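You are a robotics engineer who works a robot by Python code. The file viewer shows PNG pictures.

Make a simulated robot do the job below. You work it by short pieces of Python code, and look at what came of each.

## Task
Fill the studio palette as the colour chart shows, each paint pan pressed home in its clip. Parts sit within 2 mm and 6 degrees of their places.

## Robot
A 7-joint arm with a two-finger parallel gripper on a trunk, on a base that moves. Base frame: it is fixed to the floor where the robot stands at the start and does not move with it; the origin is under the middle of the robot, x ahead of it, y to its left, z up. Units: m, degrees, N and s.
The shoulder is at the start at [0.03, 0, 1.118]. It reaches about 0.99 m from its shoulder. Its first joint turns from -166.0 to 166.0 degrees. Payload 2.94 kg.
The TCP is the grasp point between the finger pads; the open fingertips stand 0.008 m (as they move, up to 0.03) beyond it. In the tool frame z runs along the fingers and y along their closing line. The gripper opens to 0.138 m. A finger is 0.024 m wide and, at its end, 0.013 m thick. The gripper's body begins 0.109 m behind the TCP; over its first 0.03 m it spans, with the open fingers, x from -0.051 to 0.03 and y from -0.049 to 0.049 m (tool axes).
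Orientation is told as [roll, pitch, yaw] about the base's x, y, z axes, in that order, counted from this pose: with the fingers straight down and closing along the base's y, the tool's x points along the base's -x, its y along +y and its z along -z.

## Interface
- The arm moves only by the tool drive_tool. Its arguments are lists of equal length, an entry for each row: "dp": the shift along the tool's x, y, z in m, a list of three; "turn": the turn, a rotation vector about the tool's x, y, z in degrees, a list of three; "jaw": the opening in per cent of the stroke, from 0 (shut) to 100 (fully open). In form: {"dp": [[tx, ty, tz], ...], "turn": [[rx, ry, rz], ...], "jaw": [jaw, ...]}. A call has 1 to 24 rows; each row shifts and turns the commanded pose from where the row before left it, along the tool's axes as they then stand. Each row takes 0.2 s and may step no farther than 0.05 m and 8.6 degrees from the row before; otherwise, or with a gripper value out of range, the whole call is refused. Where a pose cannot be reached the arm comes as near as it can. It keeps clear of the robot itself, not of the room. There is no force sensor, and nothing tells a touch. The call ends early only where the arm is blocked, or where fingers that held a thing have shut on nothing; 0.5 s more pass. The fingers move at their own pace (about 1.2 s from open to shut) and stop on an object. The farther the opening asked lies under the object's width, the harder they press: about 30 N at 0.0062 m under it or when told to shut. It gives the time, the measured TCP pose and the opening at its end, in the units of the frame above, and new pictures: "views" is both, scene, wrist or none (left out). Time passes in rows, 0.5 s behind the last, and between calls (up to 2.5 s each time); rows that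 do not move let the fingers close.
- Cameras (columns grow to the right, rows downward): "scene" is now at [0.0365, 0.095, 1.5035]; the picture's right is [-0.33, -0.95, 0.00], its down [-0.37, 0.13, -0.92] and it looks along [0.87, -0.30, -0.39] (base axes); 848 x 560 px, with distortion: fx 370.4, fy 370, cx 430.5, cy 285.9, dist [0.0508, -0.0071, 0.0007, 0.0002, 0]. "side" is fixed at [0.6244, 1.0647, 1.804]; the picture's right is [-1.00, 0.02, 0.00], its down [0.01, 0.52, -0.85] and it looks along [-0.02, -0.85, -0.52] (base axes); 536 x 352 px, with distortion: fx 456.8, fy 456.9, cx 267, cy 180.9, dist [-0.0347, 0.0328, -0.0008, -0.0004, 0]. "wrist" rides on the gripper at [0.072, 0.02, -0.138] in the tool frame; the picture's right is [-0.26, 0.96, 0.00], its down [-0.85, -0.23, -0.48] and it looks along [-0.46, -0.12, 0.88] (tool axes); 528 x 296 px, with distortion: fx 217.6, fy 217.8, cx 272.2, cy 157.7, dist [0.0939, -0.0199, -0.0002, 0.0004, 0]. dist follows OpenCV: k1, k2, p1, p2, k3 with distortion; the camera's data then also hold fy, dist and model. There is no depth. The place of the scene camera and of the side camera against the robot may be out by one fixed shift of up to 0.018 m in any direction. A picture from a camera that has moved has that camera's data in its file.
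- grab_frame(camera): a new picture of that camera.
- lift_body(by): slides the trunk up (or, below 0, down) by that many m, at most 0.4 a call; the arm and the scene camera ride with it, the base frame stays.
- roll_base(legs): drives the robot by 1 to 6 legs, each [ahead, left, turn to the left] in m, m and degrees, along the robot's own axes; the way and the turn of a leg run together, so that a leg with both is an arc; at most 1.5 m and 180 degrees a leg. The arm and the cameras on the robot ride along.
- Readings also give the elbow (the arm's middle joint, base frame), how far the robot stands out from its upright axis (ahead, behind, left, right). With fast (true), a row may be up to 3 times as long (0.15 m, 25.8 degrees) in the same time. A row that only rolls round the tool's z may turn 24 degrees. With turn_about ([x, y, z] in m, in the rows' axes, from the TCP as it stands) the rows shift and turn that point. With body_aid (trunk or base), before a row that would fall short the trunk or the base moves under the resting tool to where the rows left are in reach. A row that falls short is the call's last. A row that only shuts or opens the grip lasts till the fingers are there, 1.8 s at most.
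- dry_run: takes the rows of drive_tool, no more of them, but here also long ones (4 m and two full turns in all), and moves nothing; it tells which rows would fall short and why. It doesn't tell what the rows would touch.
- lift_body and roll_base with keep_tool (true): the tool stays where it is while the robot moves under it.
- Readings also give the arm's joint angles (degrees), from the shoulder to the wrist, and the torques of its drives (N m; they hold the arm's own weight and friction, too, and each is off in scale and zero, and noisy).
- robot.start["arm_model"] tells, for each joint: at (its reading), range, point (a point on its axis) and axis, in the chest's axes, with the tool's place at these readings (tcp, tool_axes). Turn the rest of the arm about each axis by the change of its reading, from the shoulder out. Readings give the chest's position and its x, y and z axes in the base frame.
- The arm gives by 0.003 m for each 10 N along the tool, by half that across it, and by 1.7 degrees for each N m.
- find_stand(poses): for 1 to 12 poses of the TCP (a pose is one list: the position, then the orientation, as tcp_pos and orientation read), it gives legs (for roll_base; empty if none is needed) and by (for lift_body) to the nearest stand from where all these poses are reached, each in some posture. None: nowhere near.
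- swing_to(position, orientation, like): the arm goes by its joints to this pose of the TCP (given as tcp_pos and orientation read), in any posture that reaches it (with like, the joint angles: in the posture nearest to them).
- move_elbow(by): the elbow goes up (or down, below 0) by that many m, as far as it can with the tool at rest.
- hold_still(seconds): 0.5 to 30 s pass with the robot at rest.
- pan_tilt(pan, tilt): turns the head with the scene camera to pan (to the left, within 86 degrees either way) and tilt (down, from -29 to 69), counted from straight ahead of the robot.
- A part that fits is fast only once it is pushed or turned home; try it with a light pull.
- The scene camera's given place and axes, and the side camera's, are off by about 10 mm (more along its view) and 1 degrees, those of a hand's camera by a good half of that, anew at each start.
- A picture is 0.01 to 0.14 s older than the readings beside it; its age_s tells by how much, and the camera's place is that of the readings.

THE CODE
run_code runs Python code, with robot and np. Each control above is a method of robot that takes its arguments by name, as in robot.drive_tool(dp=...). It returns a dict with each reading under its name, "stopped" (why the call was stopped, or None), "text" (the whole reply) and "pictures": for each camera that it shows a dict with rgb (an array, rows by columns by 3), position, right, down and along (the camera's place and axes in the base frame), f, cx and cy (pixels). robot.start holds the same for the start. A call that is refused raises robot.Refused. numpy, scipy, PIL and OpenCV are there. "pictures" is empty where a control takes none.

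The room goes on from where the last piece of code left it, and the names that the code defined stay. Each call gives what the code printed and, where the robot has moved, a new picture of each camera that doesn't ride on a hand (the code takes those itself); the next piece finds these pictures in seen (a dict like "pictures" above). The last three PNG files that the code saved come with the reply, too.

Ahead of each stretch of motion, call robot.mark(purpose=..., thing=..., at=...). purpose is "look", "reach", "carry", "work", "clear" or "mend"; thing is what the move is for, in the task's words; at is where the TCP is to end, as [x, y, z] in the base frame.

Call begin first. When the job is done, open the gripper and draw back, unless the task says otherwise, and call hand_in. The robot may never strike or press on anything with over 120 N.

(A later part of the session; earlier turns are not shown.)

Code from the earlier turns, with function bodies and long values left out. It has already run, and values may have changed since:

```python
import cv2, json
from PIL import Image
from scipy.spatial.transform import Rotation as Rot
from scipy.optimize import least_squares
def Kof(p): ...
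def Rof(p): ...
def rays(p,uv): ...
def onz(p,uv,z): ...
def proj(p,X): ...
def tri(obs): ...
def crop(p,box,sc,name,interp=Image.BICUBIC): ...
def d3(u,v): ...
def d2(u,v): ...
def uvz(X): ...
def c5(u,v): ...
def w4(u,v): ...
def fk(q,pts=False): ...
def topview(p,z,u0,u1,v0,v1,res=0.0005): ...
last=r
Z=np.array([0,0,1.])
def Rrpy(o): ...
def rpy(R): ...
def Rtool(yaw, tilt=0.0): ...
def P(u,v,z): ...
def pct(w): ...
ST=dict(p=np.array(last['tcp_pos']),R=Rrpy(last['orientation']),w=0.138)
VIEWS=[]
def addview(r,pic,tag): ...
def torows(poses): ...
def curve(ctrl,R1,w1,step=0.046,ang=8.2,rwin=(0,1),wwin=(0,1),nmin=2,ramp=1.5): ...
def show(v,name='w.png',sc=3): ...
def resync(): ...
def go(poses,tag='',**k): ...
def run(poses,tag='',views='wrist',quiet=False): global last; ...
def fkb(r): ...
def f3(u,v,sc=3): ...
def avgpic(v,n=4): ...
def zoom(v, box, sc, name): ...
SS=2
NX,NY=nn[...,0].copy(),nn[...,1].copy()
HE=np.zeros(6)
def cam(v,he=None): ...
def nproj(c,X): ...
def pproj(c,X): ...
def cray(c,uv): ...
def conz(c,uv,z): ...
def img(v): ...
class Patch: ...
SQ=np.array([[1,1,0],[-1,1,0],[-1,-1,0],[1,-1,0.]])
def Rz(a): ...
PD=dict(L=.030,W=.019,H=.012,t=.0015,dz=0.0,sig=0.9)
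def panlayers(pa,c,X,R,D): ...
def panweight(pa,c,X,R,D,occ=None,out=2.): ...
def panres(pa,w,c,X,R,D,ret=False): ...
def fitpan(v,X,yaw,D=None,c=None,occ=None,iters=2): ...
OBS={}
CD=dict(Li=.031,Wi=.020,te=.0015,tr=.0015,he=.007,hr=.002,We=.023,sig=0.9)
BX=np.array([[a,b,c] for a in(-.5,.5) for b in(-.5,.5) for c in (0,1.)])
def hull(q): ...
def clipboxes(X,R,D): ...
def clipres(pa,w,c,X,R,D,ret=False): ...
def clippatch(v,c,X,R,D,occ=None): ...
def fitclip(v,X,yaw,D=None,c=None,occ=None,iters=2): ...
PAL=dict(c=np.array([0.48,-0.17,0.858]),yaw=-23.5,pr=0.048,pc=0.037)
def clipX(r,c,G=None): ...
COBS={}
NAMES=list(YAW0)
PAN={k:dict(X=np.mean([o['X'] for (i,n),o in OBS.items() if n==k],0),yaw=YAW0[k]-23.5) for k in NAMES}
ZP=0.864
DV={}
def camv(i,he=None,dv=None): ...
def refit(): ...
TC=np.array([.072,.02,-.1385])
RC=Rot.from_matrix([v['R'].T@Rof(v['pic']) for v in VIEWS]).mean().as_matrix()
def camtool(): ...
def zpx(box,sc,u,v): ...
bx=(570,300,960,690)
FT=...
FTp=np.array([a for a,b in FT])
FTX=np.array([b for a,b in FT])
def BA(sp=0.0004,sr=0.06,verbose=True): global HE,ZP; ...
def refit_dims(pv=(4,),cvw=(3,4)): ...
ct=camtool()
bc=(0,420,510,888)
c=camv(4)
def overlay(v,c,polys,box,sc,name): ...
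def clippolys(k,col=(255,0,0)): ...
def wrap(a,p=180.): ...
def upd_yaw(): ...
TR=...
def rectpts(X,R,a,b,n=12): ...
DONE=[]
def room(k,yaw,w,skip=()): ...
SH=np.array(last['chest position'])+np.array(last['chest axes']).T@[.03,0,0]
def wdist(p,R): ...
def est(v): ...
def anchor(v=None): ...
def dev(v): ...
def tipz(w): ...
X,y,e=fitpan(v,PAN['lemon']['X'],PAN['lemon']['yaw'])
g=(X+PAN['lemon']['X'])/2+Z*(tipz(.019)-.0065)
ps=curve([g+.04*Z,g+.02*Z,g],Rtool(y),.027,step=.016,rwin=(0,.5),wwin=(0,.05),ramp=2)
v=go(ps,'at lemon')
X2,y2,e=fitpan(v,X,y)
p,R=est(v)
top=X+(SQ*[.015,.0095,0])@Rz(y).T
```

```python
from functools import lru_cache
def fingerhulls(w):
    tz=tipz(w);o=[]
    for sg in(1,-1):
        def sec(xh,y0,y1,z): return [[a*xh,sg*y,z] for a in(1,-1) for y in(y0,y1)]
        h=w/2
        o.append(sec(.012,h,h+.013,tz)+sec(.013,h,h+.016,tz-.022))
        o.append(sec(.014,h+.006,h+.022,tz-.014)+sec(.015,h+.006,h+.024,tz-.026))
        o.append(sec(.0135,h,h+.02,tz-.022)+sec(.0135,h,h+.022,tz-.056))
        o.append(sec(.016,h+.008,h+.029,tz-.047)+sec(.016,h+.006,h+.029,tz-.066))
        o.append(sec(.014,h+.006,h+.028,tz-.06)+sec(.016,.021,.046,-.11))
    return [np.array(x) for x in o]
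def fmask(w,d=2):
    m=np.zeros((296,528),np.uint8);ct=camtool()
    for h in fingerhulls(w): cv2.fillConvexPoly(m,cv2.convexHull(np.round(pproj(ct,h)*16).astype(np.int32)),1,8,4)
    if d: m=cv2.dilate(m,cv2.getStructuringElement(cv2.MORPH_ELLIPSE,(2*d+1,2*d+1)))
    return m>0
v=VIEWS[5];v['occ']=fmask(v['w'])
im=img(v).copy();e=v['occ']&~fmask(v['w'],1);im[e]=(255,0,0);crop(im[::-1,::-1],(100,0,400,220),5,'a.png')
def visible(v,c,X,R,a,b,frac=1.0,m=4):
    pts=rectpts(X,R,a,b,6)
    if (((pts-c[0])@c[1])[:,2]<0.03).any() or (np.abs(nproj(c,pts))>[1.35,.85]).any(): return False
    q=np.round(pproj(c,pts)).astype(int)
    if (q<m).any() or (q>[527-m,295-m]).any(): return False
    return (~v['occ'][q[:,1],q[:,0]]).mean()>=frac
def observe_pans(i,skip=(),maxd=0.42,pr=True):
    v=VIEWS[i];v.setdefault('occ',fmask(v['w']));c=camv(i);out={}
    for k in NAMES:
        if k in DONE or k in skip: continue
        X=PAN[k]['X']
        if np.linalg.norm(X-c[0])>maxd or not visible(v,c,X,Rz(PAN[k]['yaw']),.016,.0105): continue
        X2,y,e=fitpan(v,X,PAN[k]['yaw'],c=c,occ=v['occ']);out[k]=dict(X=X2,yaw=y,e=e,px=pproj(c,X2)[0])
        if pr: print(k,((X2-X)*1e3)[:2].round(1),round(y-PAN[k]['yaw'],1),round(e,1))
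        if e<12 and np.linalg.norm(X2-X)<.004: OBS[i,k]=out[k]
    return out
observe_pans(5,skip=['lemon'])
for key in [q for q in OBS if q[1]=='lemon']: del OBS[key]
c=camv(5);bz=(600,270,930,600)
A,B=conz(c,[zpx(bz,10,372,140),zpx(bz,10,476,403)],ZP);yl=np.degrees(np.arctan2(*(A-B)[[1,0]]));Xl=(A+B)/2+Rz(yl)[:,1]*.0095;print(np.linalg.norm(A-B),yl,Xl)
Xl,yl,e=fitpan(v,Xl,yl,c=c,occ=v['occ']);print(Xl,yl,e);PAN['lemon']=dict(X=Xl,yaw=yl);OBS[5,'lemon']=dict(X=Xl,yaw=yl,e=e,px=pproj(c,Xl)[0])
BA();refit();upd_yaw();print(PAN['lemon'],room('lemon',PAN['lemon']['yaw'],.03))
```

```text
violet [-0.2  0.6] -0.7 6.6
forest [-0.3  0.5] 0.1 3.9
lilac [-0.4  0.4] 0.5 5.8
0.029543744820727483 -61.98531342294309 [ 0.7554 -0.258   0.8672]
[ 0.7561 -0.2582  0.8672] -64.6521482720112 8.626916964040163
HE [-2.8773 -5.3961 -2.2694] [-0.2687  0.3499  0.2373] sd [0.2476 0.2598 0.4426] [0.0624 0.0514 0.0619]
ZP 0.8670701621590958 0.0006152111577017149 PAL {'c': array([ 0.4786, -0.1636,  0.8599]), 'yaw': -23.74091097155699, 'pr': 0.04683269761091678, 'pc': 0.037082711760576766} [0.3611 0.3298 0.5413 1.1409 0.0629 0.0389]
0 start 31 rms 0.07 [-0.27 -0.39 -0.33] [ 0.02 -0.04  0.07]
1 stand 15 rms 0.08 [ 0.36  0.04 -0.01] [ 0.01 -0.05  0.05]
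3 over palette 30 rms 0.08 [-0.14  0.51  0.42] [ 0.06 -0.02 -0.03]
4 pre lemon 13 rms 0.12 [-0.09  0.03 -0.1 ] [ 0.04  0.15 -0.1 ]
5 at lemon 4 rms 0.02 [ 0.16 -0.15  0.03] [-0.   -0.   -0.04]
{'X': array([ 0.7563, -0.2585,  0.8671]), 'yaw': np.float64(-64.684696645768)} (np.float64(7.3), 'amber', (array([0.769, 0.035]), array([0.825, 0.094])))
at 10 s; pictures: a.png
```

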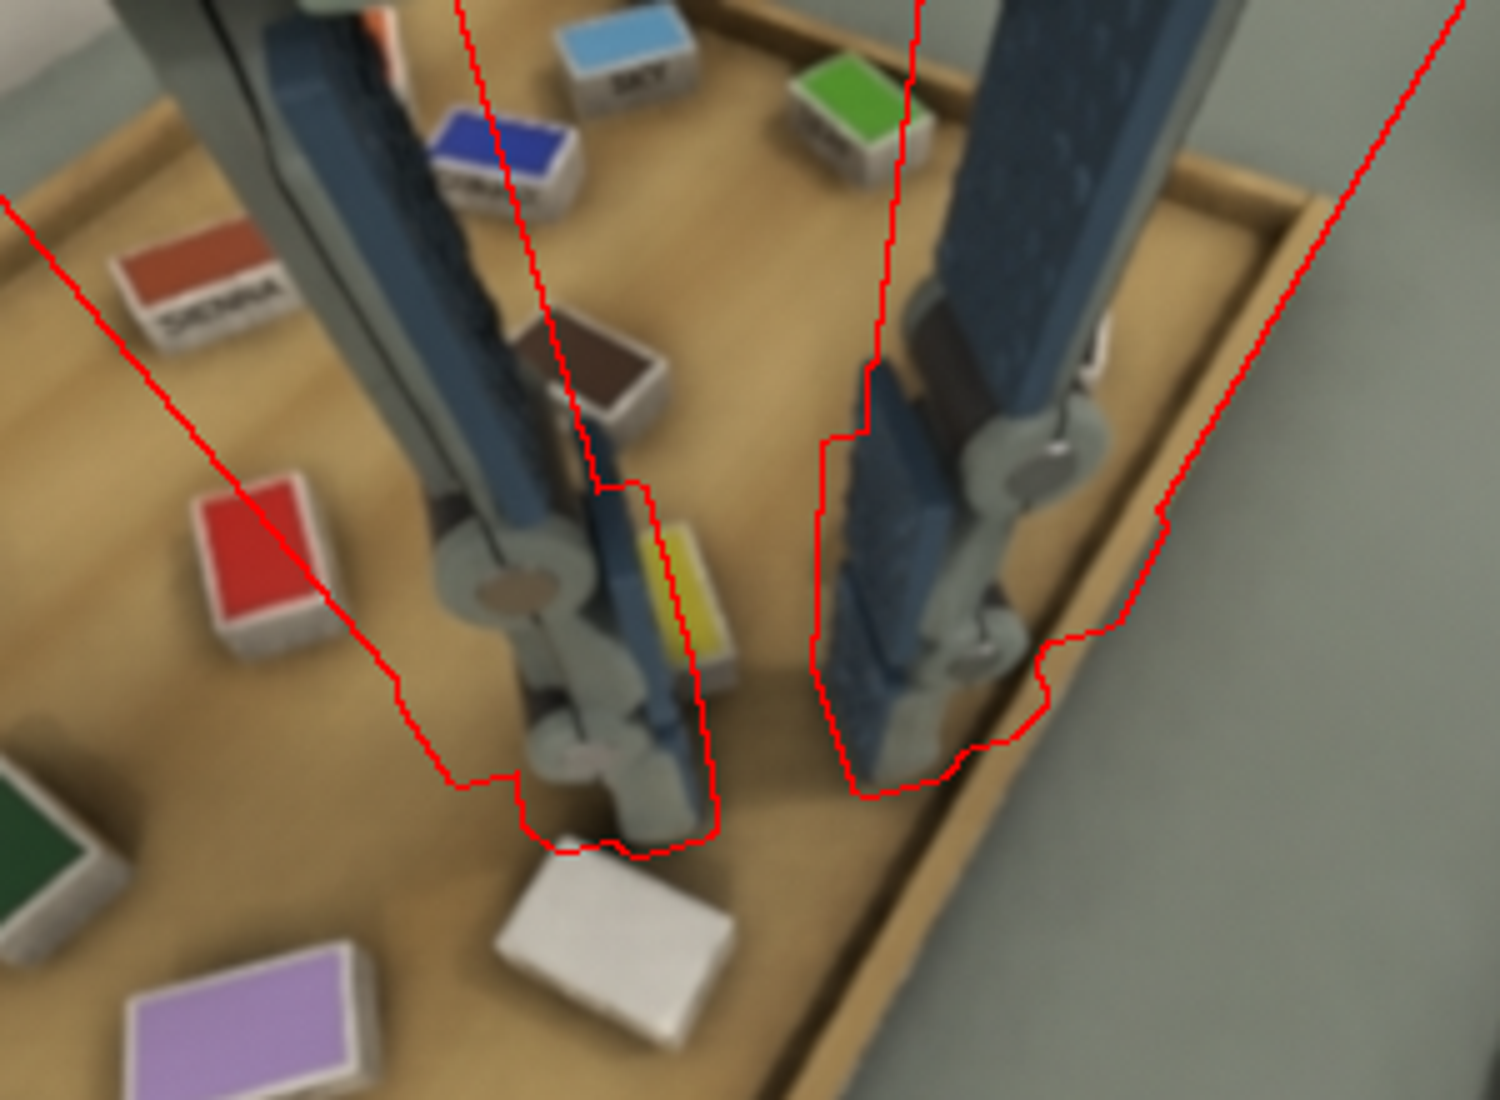

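```python
def fingerhulls(w):
    tz=tipz(w);o=[]
    for sg in(1,-1):
        def sec(xh,y0,y1,z): return [[a*xh,sg*y,z] for a in(1,-1) for y in(y0,y1)]
        h=w/2
        o.append(sec(.012,h,h+.013,tz)+sec(.012,h+.0005,h+.013,tz-.020))
        o.append(sec(.012,h+.007,h+.019,tz-.016)+sec(.012,h+.007,h+.020,tz-.027))
        o.append(sec(.012,h+.0015,h+.016,tz-.020)+sec(.013,h+.003,h+.019,tz-.057))
        o.append(sec(.0125,h+.009,h+.023,tz-.054)+sec(.0125,h+.008,h+.023,tz-.067))
        o.append(sec(.012,h+.009,h+.022,tz-.06)+sec(.012,.026,.040,-.105))
    return [np.array(x) for x in o]
def path(pts,R1=None,w1=None):
    R1=ST['R'] if R1 is None else R1;w1=ST['w'] if w1 is None else w1
    rv=Rot.from_matrix(R1@ST['R'].T).as_rotvec();n=len(pts)
    return [(np.array(p),Rot.from_rotvec(rv*min(1,(i+1)/max(1,n-2))).as_matrix()@ST['R'],w1) for i,p in enumerate(pts)]
anchor();p0=ST['p'].copy()
g=PAN['lemon']['X']+Z*(tipz(.019)-.0065);y=PAN['lemon']['yaw']
robot.mark(purpose='mend',thing='lemon paint pan',at=list(g))
d=g-p0
ps=path([p0+.008*Z,p0+.016*Z+.05*d,p0+.02*Z+.5*d,g+.018*Z-.05*d,g+.012*Z,g+.004*Z,g],Rtool(y),.031)
ps=[(a,b,.027 if i<2 else c_) for i,(a,b,c_) in enumerate(ps)]
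v=go(ps,'at lemon');print(dev(v));avgpic(v,2);v['occ']=fmask(v['w'])
X2,y2,e=fitpan(v,PAN['lemon']['X'],y,occ=v['occ']);p,R=est(v);print(R.T@(X2-p),y2-y,e)
observe_pans(6)
im=img(v).copy();e=v['occ']&~fmask(v['w'],1);im[e]=(255,0,0);crop(im[::-1,::-1],(100,0,400,220),5,'a.png')
```

```text
[at lemon] t=12.1 n=7 tcp=[0.7569, -0.2576, 0.8902] err_mm=[0.6 0.9 0.1] err_deg=[-0.1  0.3  0.1] w=0.0302 tq=[-0.15, -22.74, -0.98, -6.74, -0.04, -0.07, 0.02]  
(array([-0.4 ,  0.74,  1.03]), array([-0.19,  0.31,  0.01]))
[-0.0038  0.0003  0.024 ] 1.0852254445310265 11.152225536721403
violet [ 0.3 -0.2] 0.2 4.1
cobalt [ 0.2 -0.2] -0.6 6.7
sky [ 0.5 -0.1] 0.8 10.0
forest [ 0.4 -0.1] 0.0 4.2
umber [ 0.5 -0.2] -0.0 8.7
lilac [ 0.4 -0.2] -0.2 4.3
white [ 0.4 -0.1] 0.2 4.0
lemon [ 1.4 -2.6] 1.1 11.2
at 12 s; pictures: scene, side, a.png
```

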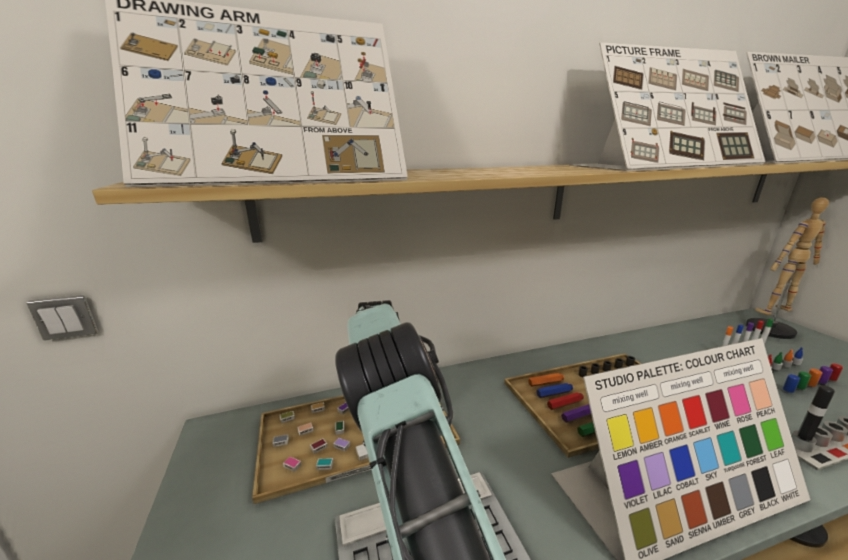

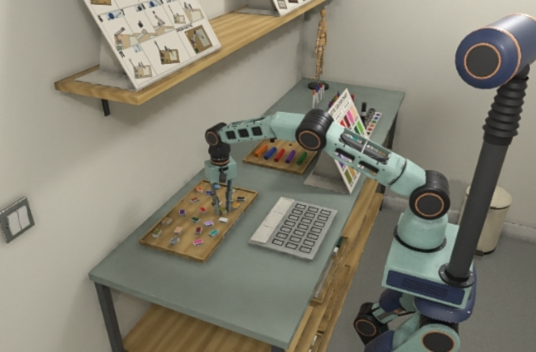

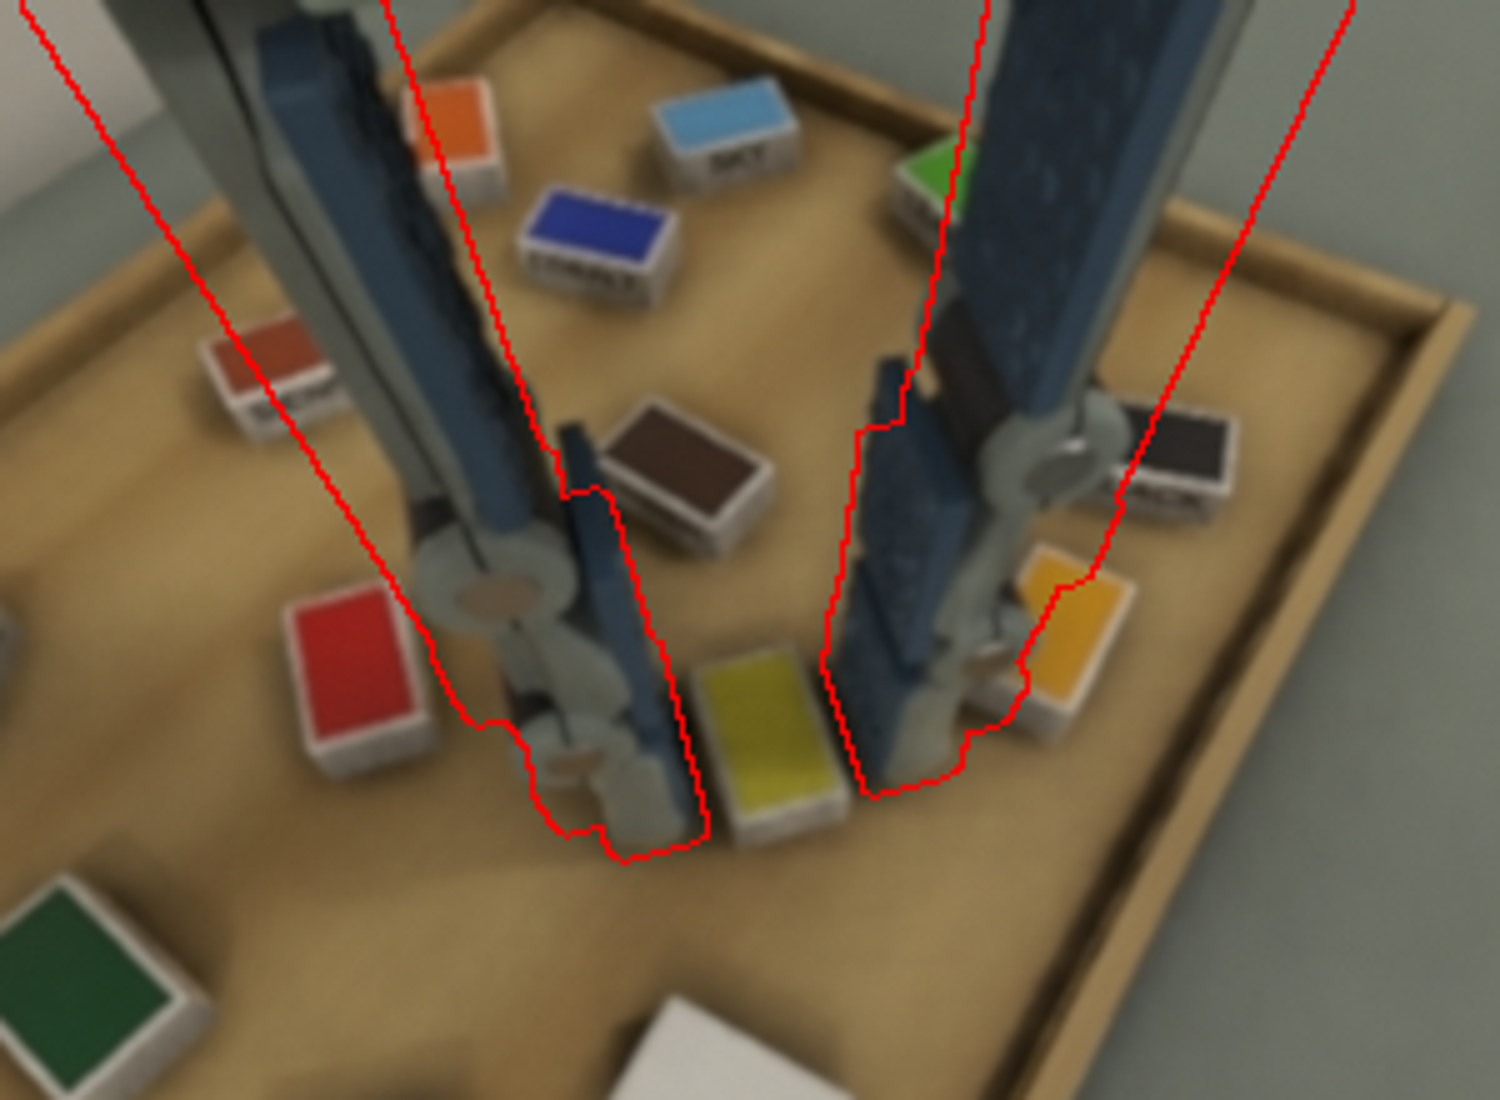

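```python
for key in [q for q in OBS if q[1]=='lemon']: del OBS[key]
def fingerhulls(w):
    tz=tipz(w);o=[]
    for sg in(1,-1):
        def sec(xh,y0,y1,z): return [[a*xh,sg*y,z] for a in(1,-1) for y in(y0,y1)]
        h=w/2
        o.append(sec(.012,h,h+.013,tz)+sec(.012,h+.0005,h+.013,tz-.020))
        o.append(sec(.012,h+.007,h+.020,tz-.016)+sec(.012,h+.007,h+.021,tz-.027))
        o.append(sec(.012,h+.0015,h+.016,tz-.020)+sec(.016,h+.003,h+.019,tz-.062))
        o.append(sec(.0125,h+.009,h+.023,tz-.054)+sec(.014,h+.008,h+.023,tz-.069))
        o.append(sec(.012,h+.008,h+.022,tz-.06)+sec(.012,.026,.040,-.105))
    return [np.array(x) for x in o]
anchor();g=ST['p']-.003*ST['R'][:,0]-.001*Z;R=Rtool(y+.5)
robot.mark(purpose='reach',thing='lemon paint pan',at=list(g))
v=go([(g,R,.024),(g,R,.0125)],'grip lemon');print(dev(v));avgpic(v,2)
zoom(v,(600,330,930,570),12,'a.png')
```

```text
[grip lemon] t=12.8 n=2 tcp=[0.7586, -0.2598, 0.8879] err_mm=[ 1.4  0.7 -2.2] err_deg=[-0.  -0.4  0.2] w=0.0191 tq=[-0.23, -22.2, -1.08, -6.25, -0.03, 0.0, 0.07]  
(array([ 0.83, -0.93, -0.56]), array([-0.17, -0.43,  0.01]))
at 13 s; pictures: scene, side, a.png
```

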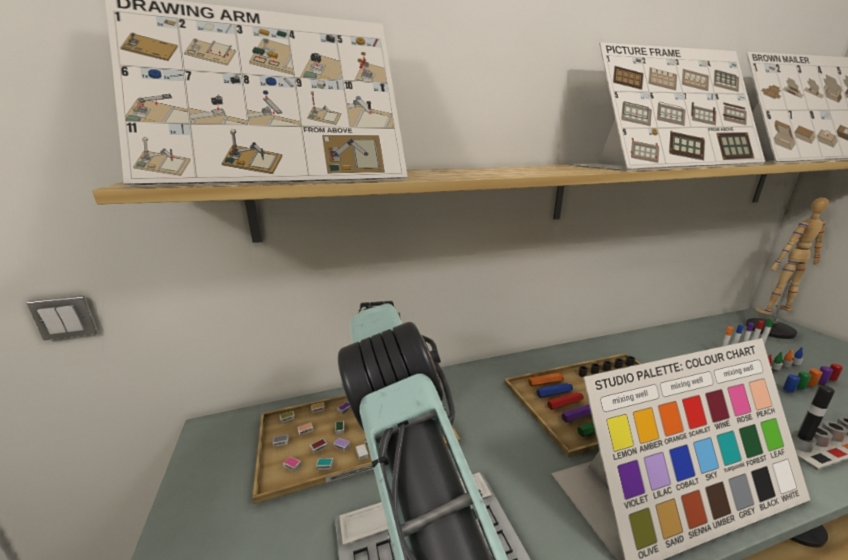

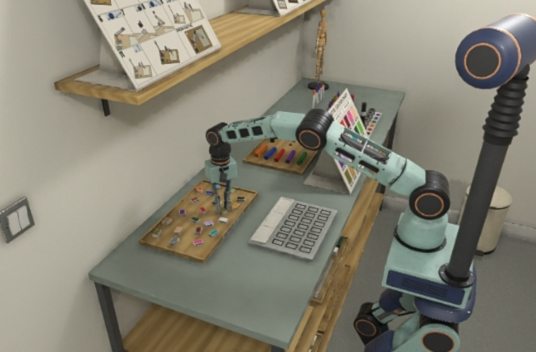

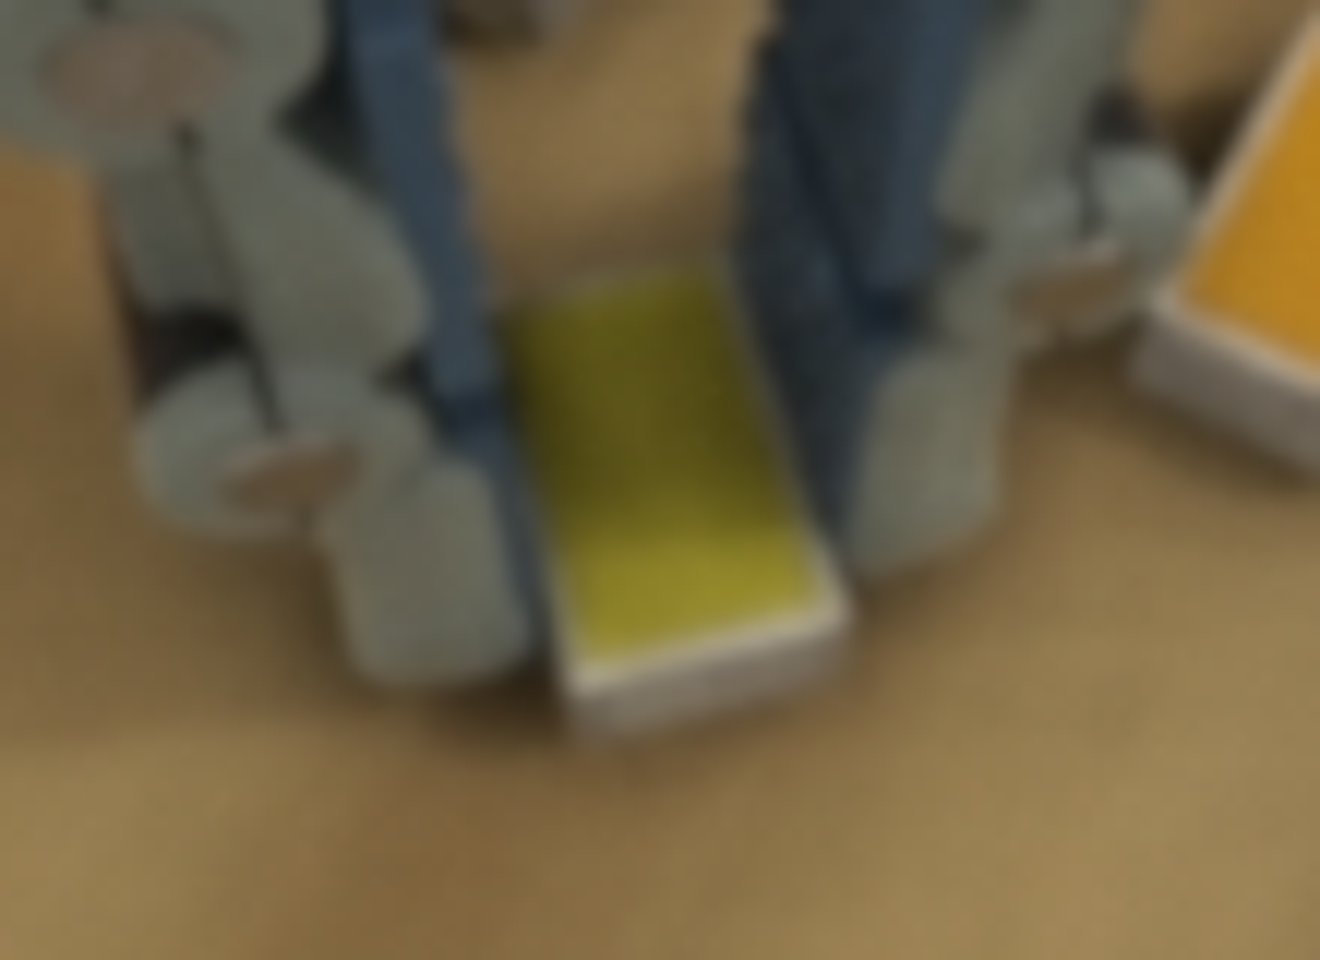

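```python
def panres(pa,w,c,X,R,D,ret=False):
    L=panlayers(pa,c,X,R,D);n=len(L)
    if not hasattr(pa,'st'):
        yy,xx=np.mgrid[pa.sl];d=np.stack([NX[yy*SS,xx*SS],NY[yy*SS,xx*SS],np.ones(yy.shape)],-1)@c[1].T
        Q=c[0]+d*(((X-c[0])@R[:,2])/(d@R[:,2]))[...,None];q=(Q-X)@R;pa.st=(q[...,0]/.015,q[...,1]/.0095)
    a,b=pa.st
    ex=[L[0]*a,L[0]*(a*a-.5),L[0]*b,L[0]*(b*b-.5),L[1]*a,L[1]*(a*a-.5),L[-1]*a,L[-1]*b,L[-1]*(a*a-.7)]
    A=np.stack([m[w] for m in L+ex],1);y=pa.I[w];N=A.shape[1];G=np.zeros((N,N))
    for i in range(2,n-1): G[i,i]=.7;G[i,1]=-.7*.65
    k=D.get('reg',6.)
    for i in range(n,N): G[i,i]=k if i<n+6 else min(k,1.5)
    co=np.linalg.solve(A.T@A+G.T@G+1e-6*np.eye(N),A.T@y)
    if ret: return np.stack(L+ex,-1)@co,co
    return (A@co-y).ravel()
def obs_and_fix(i,skip=()):
    """pan observations + small correction of this view's pose"""
    o=observe_pans(i,skip=skip,pr=False);return pnp(i)
def pnp(i,sp=.0005,sr=.07):
    a=[(PAN[k]['X'],o['px']) for (j,k),o in OBS.items() if j==i]+[(clipX(*k),o['px']) for (j,k),o in COBS.items() if j==i]
    if not a: return 0
    X=np.array([q[0] for q in a]);px=np.array([q[1] for q in a])
    o=least_squares(lambda d:np.r_[(pproj(camv(i,dv=d),X)-px).ravel()/.12,d[:3]/sp,d[3:]/np.radians(sr)],np.zeros(6),x_scale=1e-3,loss='soft_l1',f_scale=2)
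    DV[i]=o.x;return len(a),round(float(np.sqrt(np.mean(o.fun[:-6]**2))*.12),2)
def toolv(i):
    c=camv(i);ct=camtool();R=c[1]@ct[1].T;return c[0]-R@ct[0],R
DONE.append('lemon')
for i in(5,6,7):
    VIEWS[i]['occ']=fmask(VIEWS[i]['w']);print(obs_and_fix(i),(toolv(i)[0]-est(VIEWS[i])[0])*1e3)
PH=dict(PD,reg=.2)
for i in(6,7):
    v=VIEWS[i];X2,y2,e=fitpan(v,X2,y2,D=PH,c=camv(i),occ=fmask(v['w'],1));p,R=toolv(i);print(X2,R.T@(X2-p)*1e3,y2-rpy(R)[2],e)
HP=R.T@(X2-p);HR=R.T@Rz(rpy(R)[2])
overlay(v,camv(7),[(X2+(SQ*[.015,.0095,0])@Rz(y2).T,(255,0,0)),(X2-.01*Z+(SQ*[.015,.0095,0])@Rz(y2).T,(0,255,0))],(600,330,930,570),12,'a.png')
SLOT=dict(zip('lemon amber orange scarlet wine rose peach violet lilac cobalt sky turq forest leaf olive sand sienna umber grey black white'.split(),[(r,c) for r in range(3) for c in range(7)]))
def toolfor(Xtop,Rpan): R=Rpan@HR.T;return Xtop-R@HP,R
seat,Rs=toolfor(clipX(0,0)+.010*Z,Rz(PAL['yaw']))
hov=seat+.012*Z
robot.mark(purpose='carry',thing='lemon paint pan',at=list(seat))
p0=ST['p'];ps=curve([p0+.05*Z,p0+.07*Z,hov+.06*Z,hov+.04*Z,hov],Rs,.0125,rwin=(.08,.9),ramp=2.5)
v=go(ps,'hover lemon');print(dev(v));avgpic(v,2);show(v)
```

```text
(5, 0.13) [ 0.2276 -0.2513 -0.1947]
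(7, 0.09) [-0.3724  0.1871  0.0644]
(7, 0.08) [-1.1109  1.03    0.5313]
[ 0.7557 -0.2579  0.8671] [-0.3254  0.1816 24.0754] 1.5867794014302206 3.7143441928347856
[ 0.756  -0.2584  0.8671] [ 2.3148 -0.0349 22.9743] -0.21513333012532598 4.73030134883518
[hover lemon] t=15.3 n=10 tcp=[0.569, -0.0793, 0.9021] err_mm=[ 0.8  2.3 -2.8] err_deg=[-0.2 -0.4 -0.2] w=0.0191 tq=[0.62, -13.49, 0.07, -5.33, 0.04, -0.18, 0.06]  
(array([ 0.77, -0.54, -2.09]), array([-0.16, -0.47, -0.15]))
at 15 s; pictures: scene, side, a.png, w.png
```

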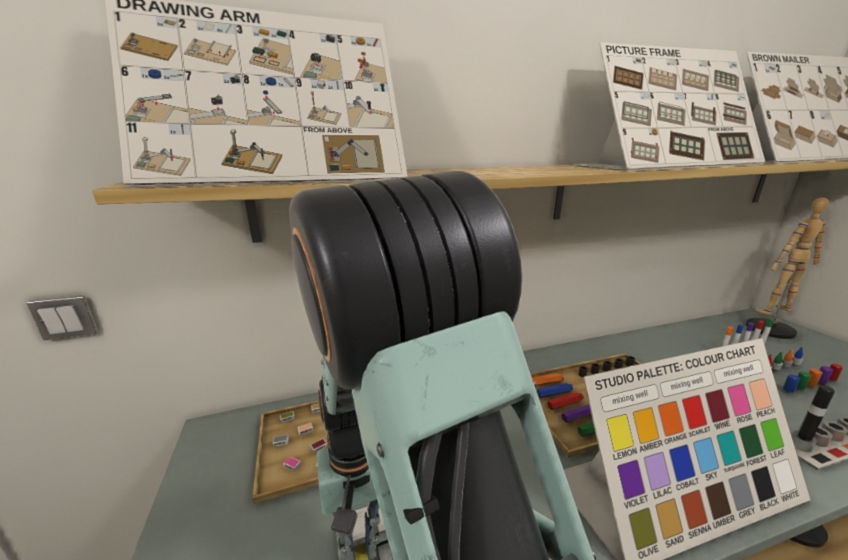

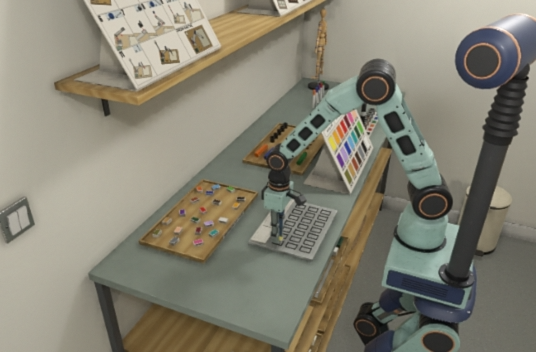

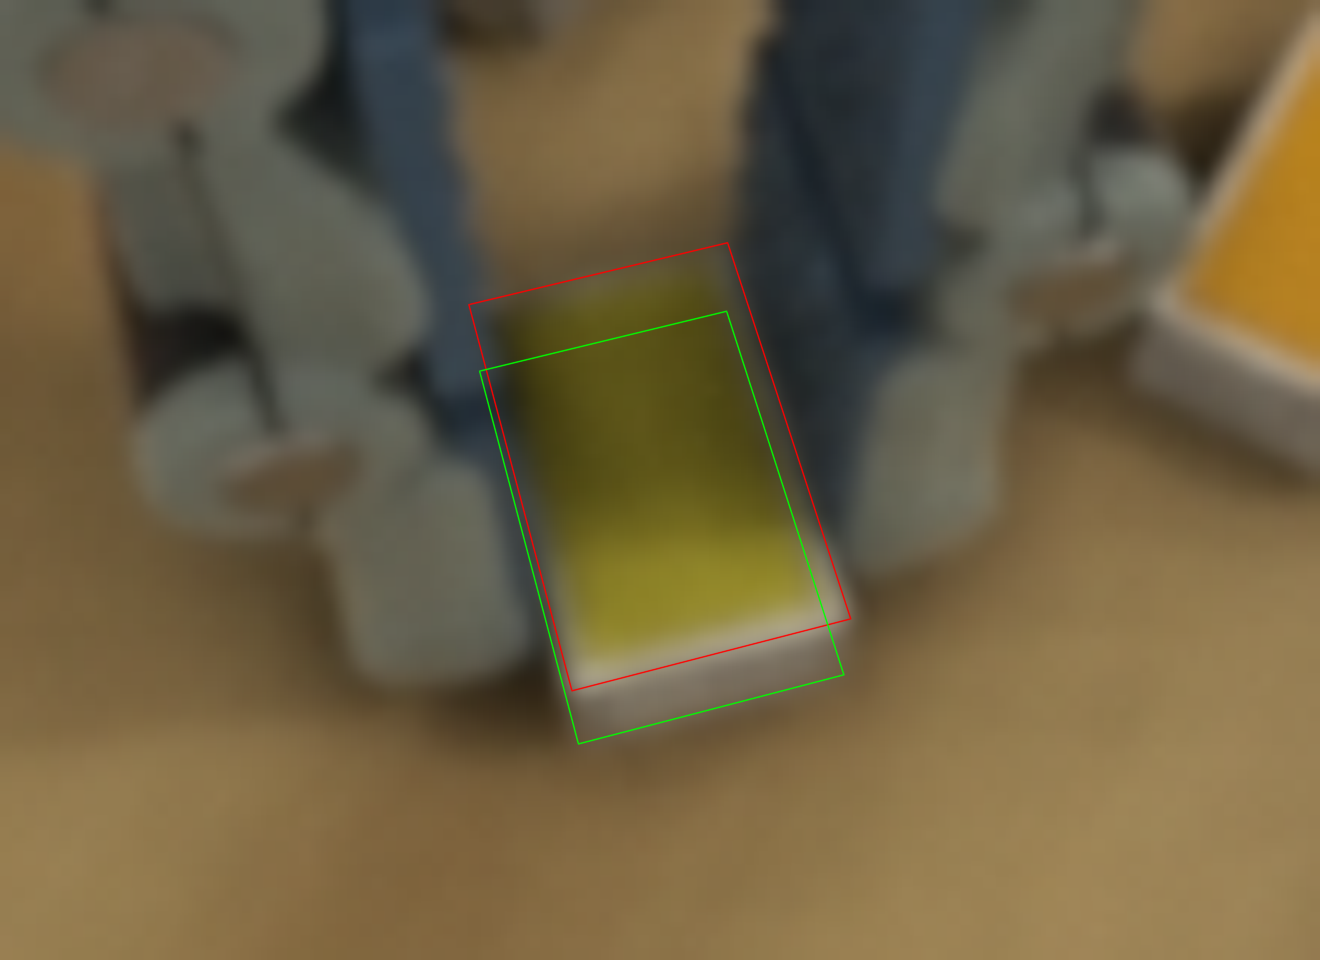

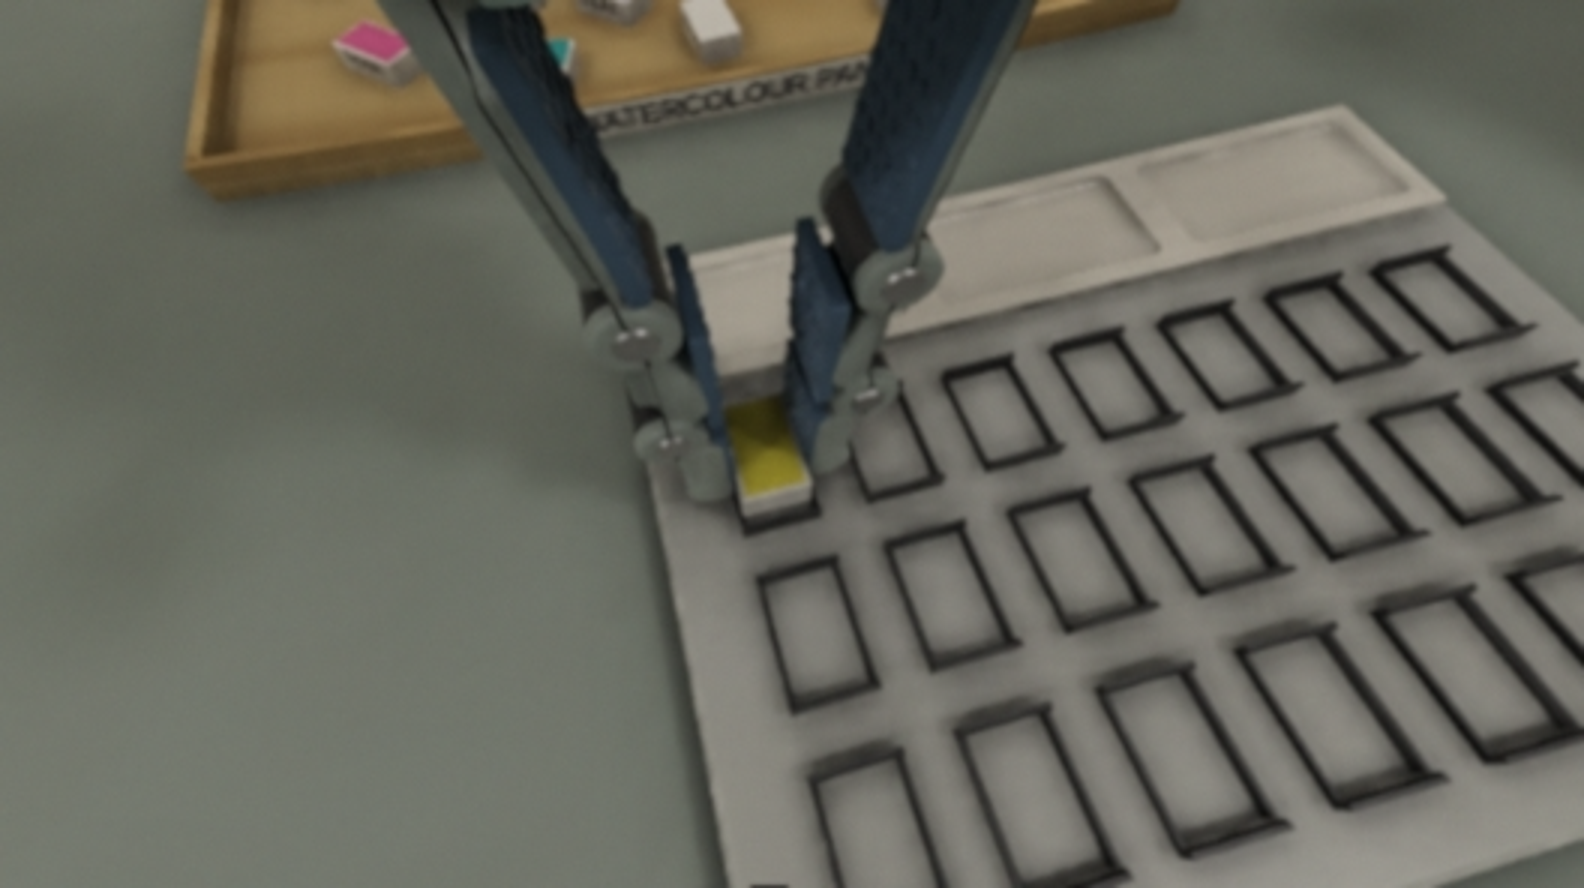

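```python
def clipres(pa,w,c,X,R,D,ret=False):
    B=clipboxes(X,R,D);ms=[pa.cov(hull(nproj(c,b))) for b in B];tp=[pa.cov(nproj(c,b[[1,3,7,5]])) for b in B[:2]]
    tot=np.clip(sum(ms),0,1);f0=pa.down(np.maximum(ms[0]-tp[0],0),D['sig']);f1=pa.down(np.maximum(ms[1]-tp[1],0),D['sig'])
    m=pa.down(tot,D['sig']);b=cv2.GaussianBlur(m,(0,0),pa.ao)
    yy,xx=np.mgrid[:m.shape[0],:m.shape[1]];g=1-m
    L=np.stack([m,g,g*xx/30,g*yy/30,g*b,f0,f1],-1);A=L[w];y=pa.I.mean(-1)[w]
    co=np.linalg.solve(A.T@A+np.diag([1e-6]*5+[.3,.3]),A.T@y)
    if ret: return L@co
    return A@co-y
FILLED=[]
def heldmask(v,d=2):
    m=np.zeros((296,528),np.uint8);B=HP+(BX*[.031,.02,.0105]-[0,0,.01])@HR.T
    cv2.fillConvexPoly(m,cv2.convexHull(np.round(pproj(camtool(),B)*16).astype(np.int32)),1,8,4)
    return cv2.dilate(m,np.ones((2*d+1,2*d+1),np.uint8))>0
def observe_clips(i,maxd=.27,pr=False,iters=2,nmax=12):
    v=VIEWS[i];c=camv(i);p=toolv(i)[0];n=0
    for k in sorted(SLOT.values(),key=lambda k:np.linalg.norm(clipX(*k)-p)):
        X=clipX(*k)
        if k in FILLED or np.linalg.norm(X-c[0])>maxd or not visible(v,c,X,Rz(PAL['yaw']),.018,.012,frac=.9): continue
        X2,e=fitclip(v,X,PAL['yaw'],c=c,occ=v['occ'],iters=iters)
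        if pr: print(k,(Rz(PAL['yaw']).T@(X2-X)*1e3)[:2].round(2),round(e,1))
        if e<14 and np.linalg.norm(X2-X)<.004: COBS[i,k]=dict(X=X2,e=e,px=pproj(c,X2)[0],yaw=PAL['yaw']);n+=1
        if n>=nmax: break
i=8;v=VIEWS[i];v['occ']=fmask(v['w'])|heldmask(v)
observe_clips(i,pr=True);observe_pans(i)
BA(sp=.0007,sr=.1,verbose=False);refit();BA(sp=.0007,sr=.1);refit_dims(pv=(4,6),cvw=(8,4))
def heldfit(i,D=None):
    v=VIEWS[i];ct=camtool();c=(HR.T@(ct[0]-HP),HR.T@ct[1])
    X,y,e=fitpan(v,np.zeros(3),0.,D=D or PH,c=c,occ=fmask(v['w'],1));return X,y,e
print('held shift',heldfit(i))
def panrel(i,k):
    p,R=toolv(i);Rp=Rz(PAL['yaw']);Rq=R@HR;bot=p+R@HP-.010*Rq[:,2]
    return (Rp.T@(bot-clipX(*k))*1e3).round(2),Rot.from_matrix(Rp.T@Rq).as_rotvec(degrees=True).round(2)
print(panrel(i,(0,0)),(toolv(i)[0]-v['cp'])*1e3)
overlay(v,camv(i),sum([clippolys(k) for k in[(0,0),(1,0),(1,1),(0,2),(2,0)]],[]),(660,330,1110,850),8,'b.png');
```

```text
(1, 0) [ 0.79 -0.88] 7.3
(1, 1) [ 0.84 -0.66] 8.7
(0, 2) [ 0.31 -0.54] 8.3
(1, 2) [ 0.85 -0.5 ] 9.8
(0, 3) [ 0.3  -0.37] 9.3
(1, 3) [ 0.9  -0.34] 11.0
(2, 2) [ 1.31 -0.42] 12.6
(2, 3) [ 1.23 -0.24] 13.5
(0, 4) [ 0.25 -0.3 ] 9.7
(1, 4) [ 0.91 -0.22] 11.5
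code18:23: RuntimeWarning: invalid value encountered in sqrt
  sd=np.sqrt(np.diag(np.linalg.pinv(o.jac.T@o.jac)))
HE [-2.9357 -5.225  -2.252 ] [-0.2137  0.3644  0.3105] sd [0.285  0.2694 0.4459] [0.0655 0.0684 0.0749]
ZP 0.8663335193658122 0.0006094939131690434 PAL {'c': array([ 0.4788, -0.1637,  0.8594]), 'yaw': -23.836360357314547, 'pr': 0.04675917972101137, 'pc': 0.03713678331716614} [0.3942 0.3952 0.5774 1.3889 0.0671 0.0459]
0 start 31 rms 0.1 [-0.49 -1.05 -0.98] [ 0.07 -0.1   0.06]
1 stand 15 rms 0.07 [ 0.43 -0.14 -0.33] [ 0.01 -0.05  0.02]
3 over palette 30 rms 0.1 [0.13 0.33 0.33] [ 0.04 -0.02 -0.07]
4 pre lemon 13 rms 0.09 [ 0.38 -0.23 -0.11] [ 0.01  0.18 -0.09]
5 at lemon 5 rms 0.04 [ 0.39 -0.45 -0.11] [ 0.06 -0.02 -0.09]
6 at lemon 7 rms 0.02 [ 0.07 -0.09 -0.17] [-0.03  0.02 -0.01]
7 grip lemon 7 rms 0.02 [-0.8   0.6   0.36] [0.03 0.01 0.05]
8 hover lemon 10 rms 0.07 [-0.19  1.07  1.06] [ 0.07 -0.01 -0.  ]
pan [30.1808 19.1664  1.3862  0.3691  0.9186] 3.9611258326786656
clip ['Li', 'Wi', 'te', 'tr', 'he', 'hr', 'We'] [31.1707 20.8923  1.3928  0.9487  5.3813  1.8964 22.8723 -0.1654] 10.341449424315117
held shift (array([0.    , 0.0001, 0.    ]), np.float64(-0.3063520204073357), 7.275226490806024)
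(array([ 0.19,  0.9 , 11.37]), array([ 0.11, -0.48, -0.06])) [ 0.5974  0.6826 -1.0789]
at 15 s; pictures: b.png
```

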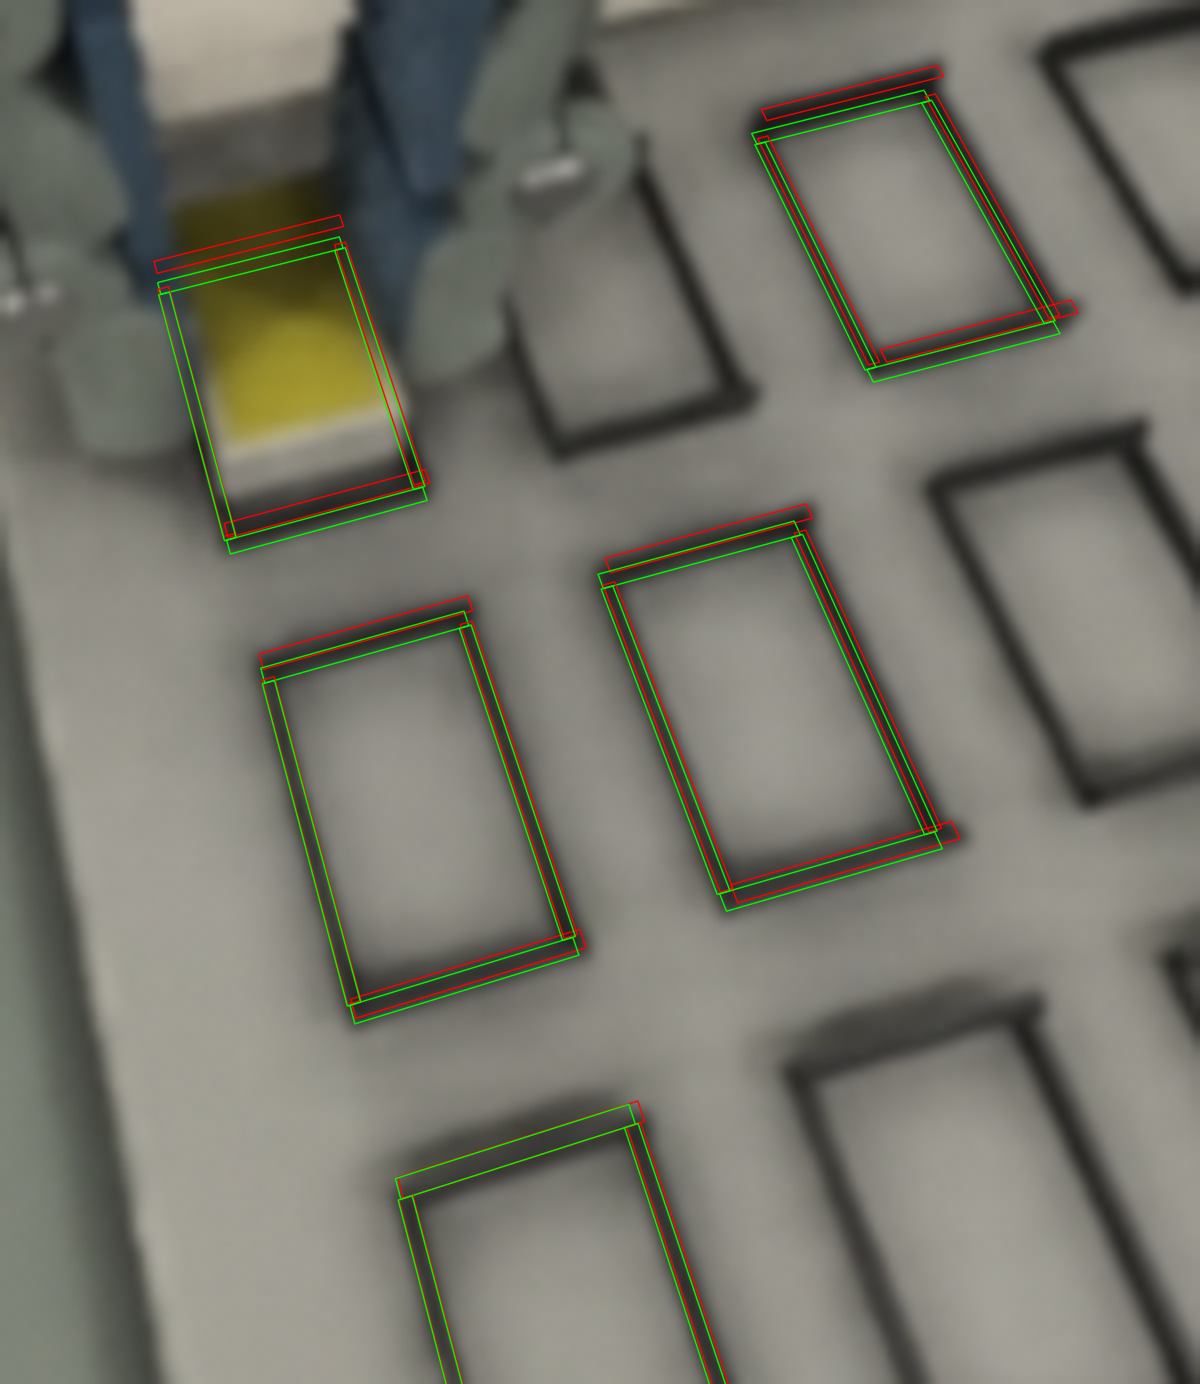

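```python
CD.update(Li=.0311,Wi=.0207,te=.0014,tr=.001,he=.0054,hr=.0018,We=.0228,sig=.92);PD.update(sig=.92);PH.update(sig=.92)
def grasp_fit(i,X,yaw,end=False):
    global HP,HR
    v=VIEWS[i];p,R=toolv(i);yt=np.degrees(np.arctan2(R[1,1],R[0,1]))-(0 if end else 90)
    X=np.r_[X[:2],ZP];X=X-R[:,1]*((X-p)@R[:,1]);X[2]=ZP;ax=np.cross(R[:,1],Z)
    best=min((fitpan(v,X+d*ax,yt,D=PH,c=camv(i),occ=fmask(v['w'],1)) for d in(-.0015,0,.0015)),key=lambda a:a[2])
    HP=R.T@(best[0]-p);HR=R.T@Rz(yt)
    print('  in hand',(HP*1e3).round(2),'yaw off',round(best[1]-yt,1),'e',round(best[2],1),'moved',((best[0]-X)@ax*1e3).round(2))
    return best
grasp_fit(7,X2,y2)
print(panrel(8,(0,0)))
def anchorv(i): ST['p'],ST['R']=toolv(i)
anchorv(8)
seat,Rs=toolfor(clipX(0,0)+.010*Z,Rz(PAL['yaw']))
ps=[(seat+h*Z,Rs,.0125) for h in(.009,.007,.005,.003,.001)]
v=go(ps,'in lemon');avgpic(v,2)
def lookpal(held=True,**k):
    i=len(VIEWS)-1;v=VIEWS[i];v['occ']=fmask(v['w'])|(heldmask(v) if held else False)
    observe_clips(i,**k);n=pnp(i,.0007,.1);return i,n
i,n=lookpal();print(n,panrel(i,(0,0)),(toolv(i)[0]-v['cp'])*1e3,heldfit(i))
overlay(v,camv(i),[],(600,330,960,600),10,'b.png');
```

```text
in hand [ 2.11 -0.13 23.49] yaw off -0.4 e 4.7 moved 0.67
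(array([ 0.4 ,  0.81, 10.85]), array([ 0.12, -0.45, -0.05]))
[in lemon] t=16.5 n=5 tcp=[0.5693, -0.0819, 0.8934] err_mm=[ 0.9 -0.4 -0.5] err_deg=[0.2 0.  0.3] w=0.0191 tq=[-0.41, -12.77, -0.26, -4.69, -0.17, 0.06, 0.01]  
(11, 0.09) (array([-0.07, -0.69,  2.42]), array([0.26, 0.1 , 0.23])) [-0.3454 -0.7592  1.418 ] (array([-0.0001,  0.0001,  0.    ]), np.float64(-0.33750232082907056), 7.338834946498992)
at 17 s; pictures: scene, side, b.png
```

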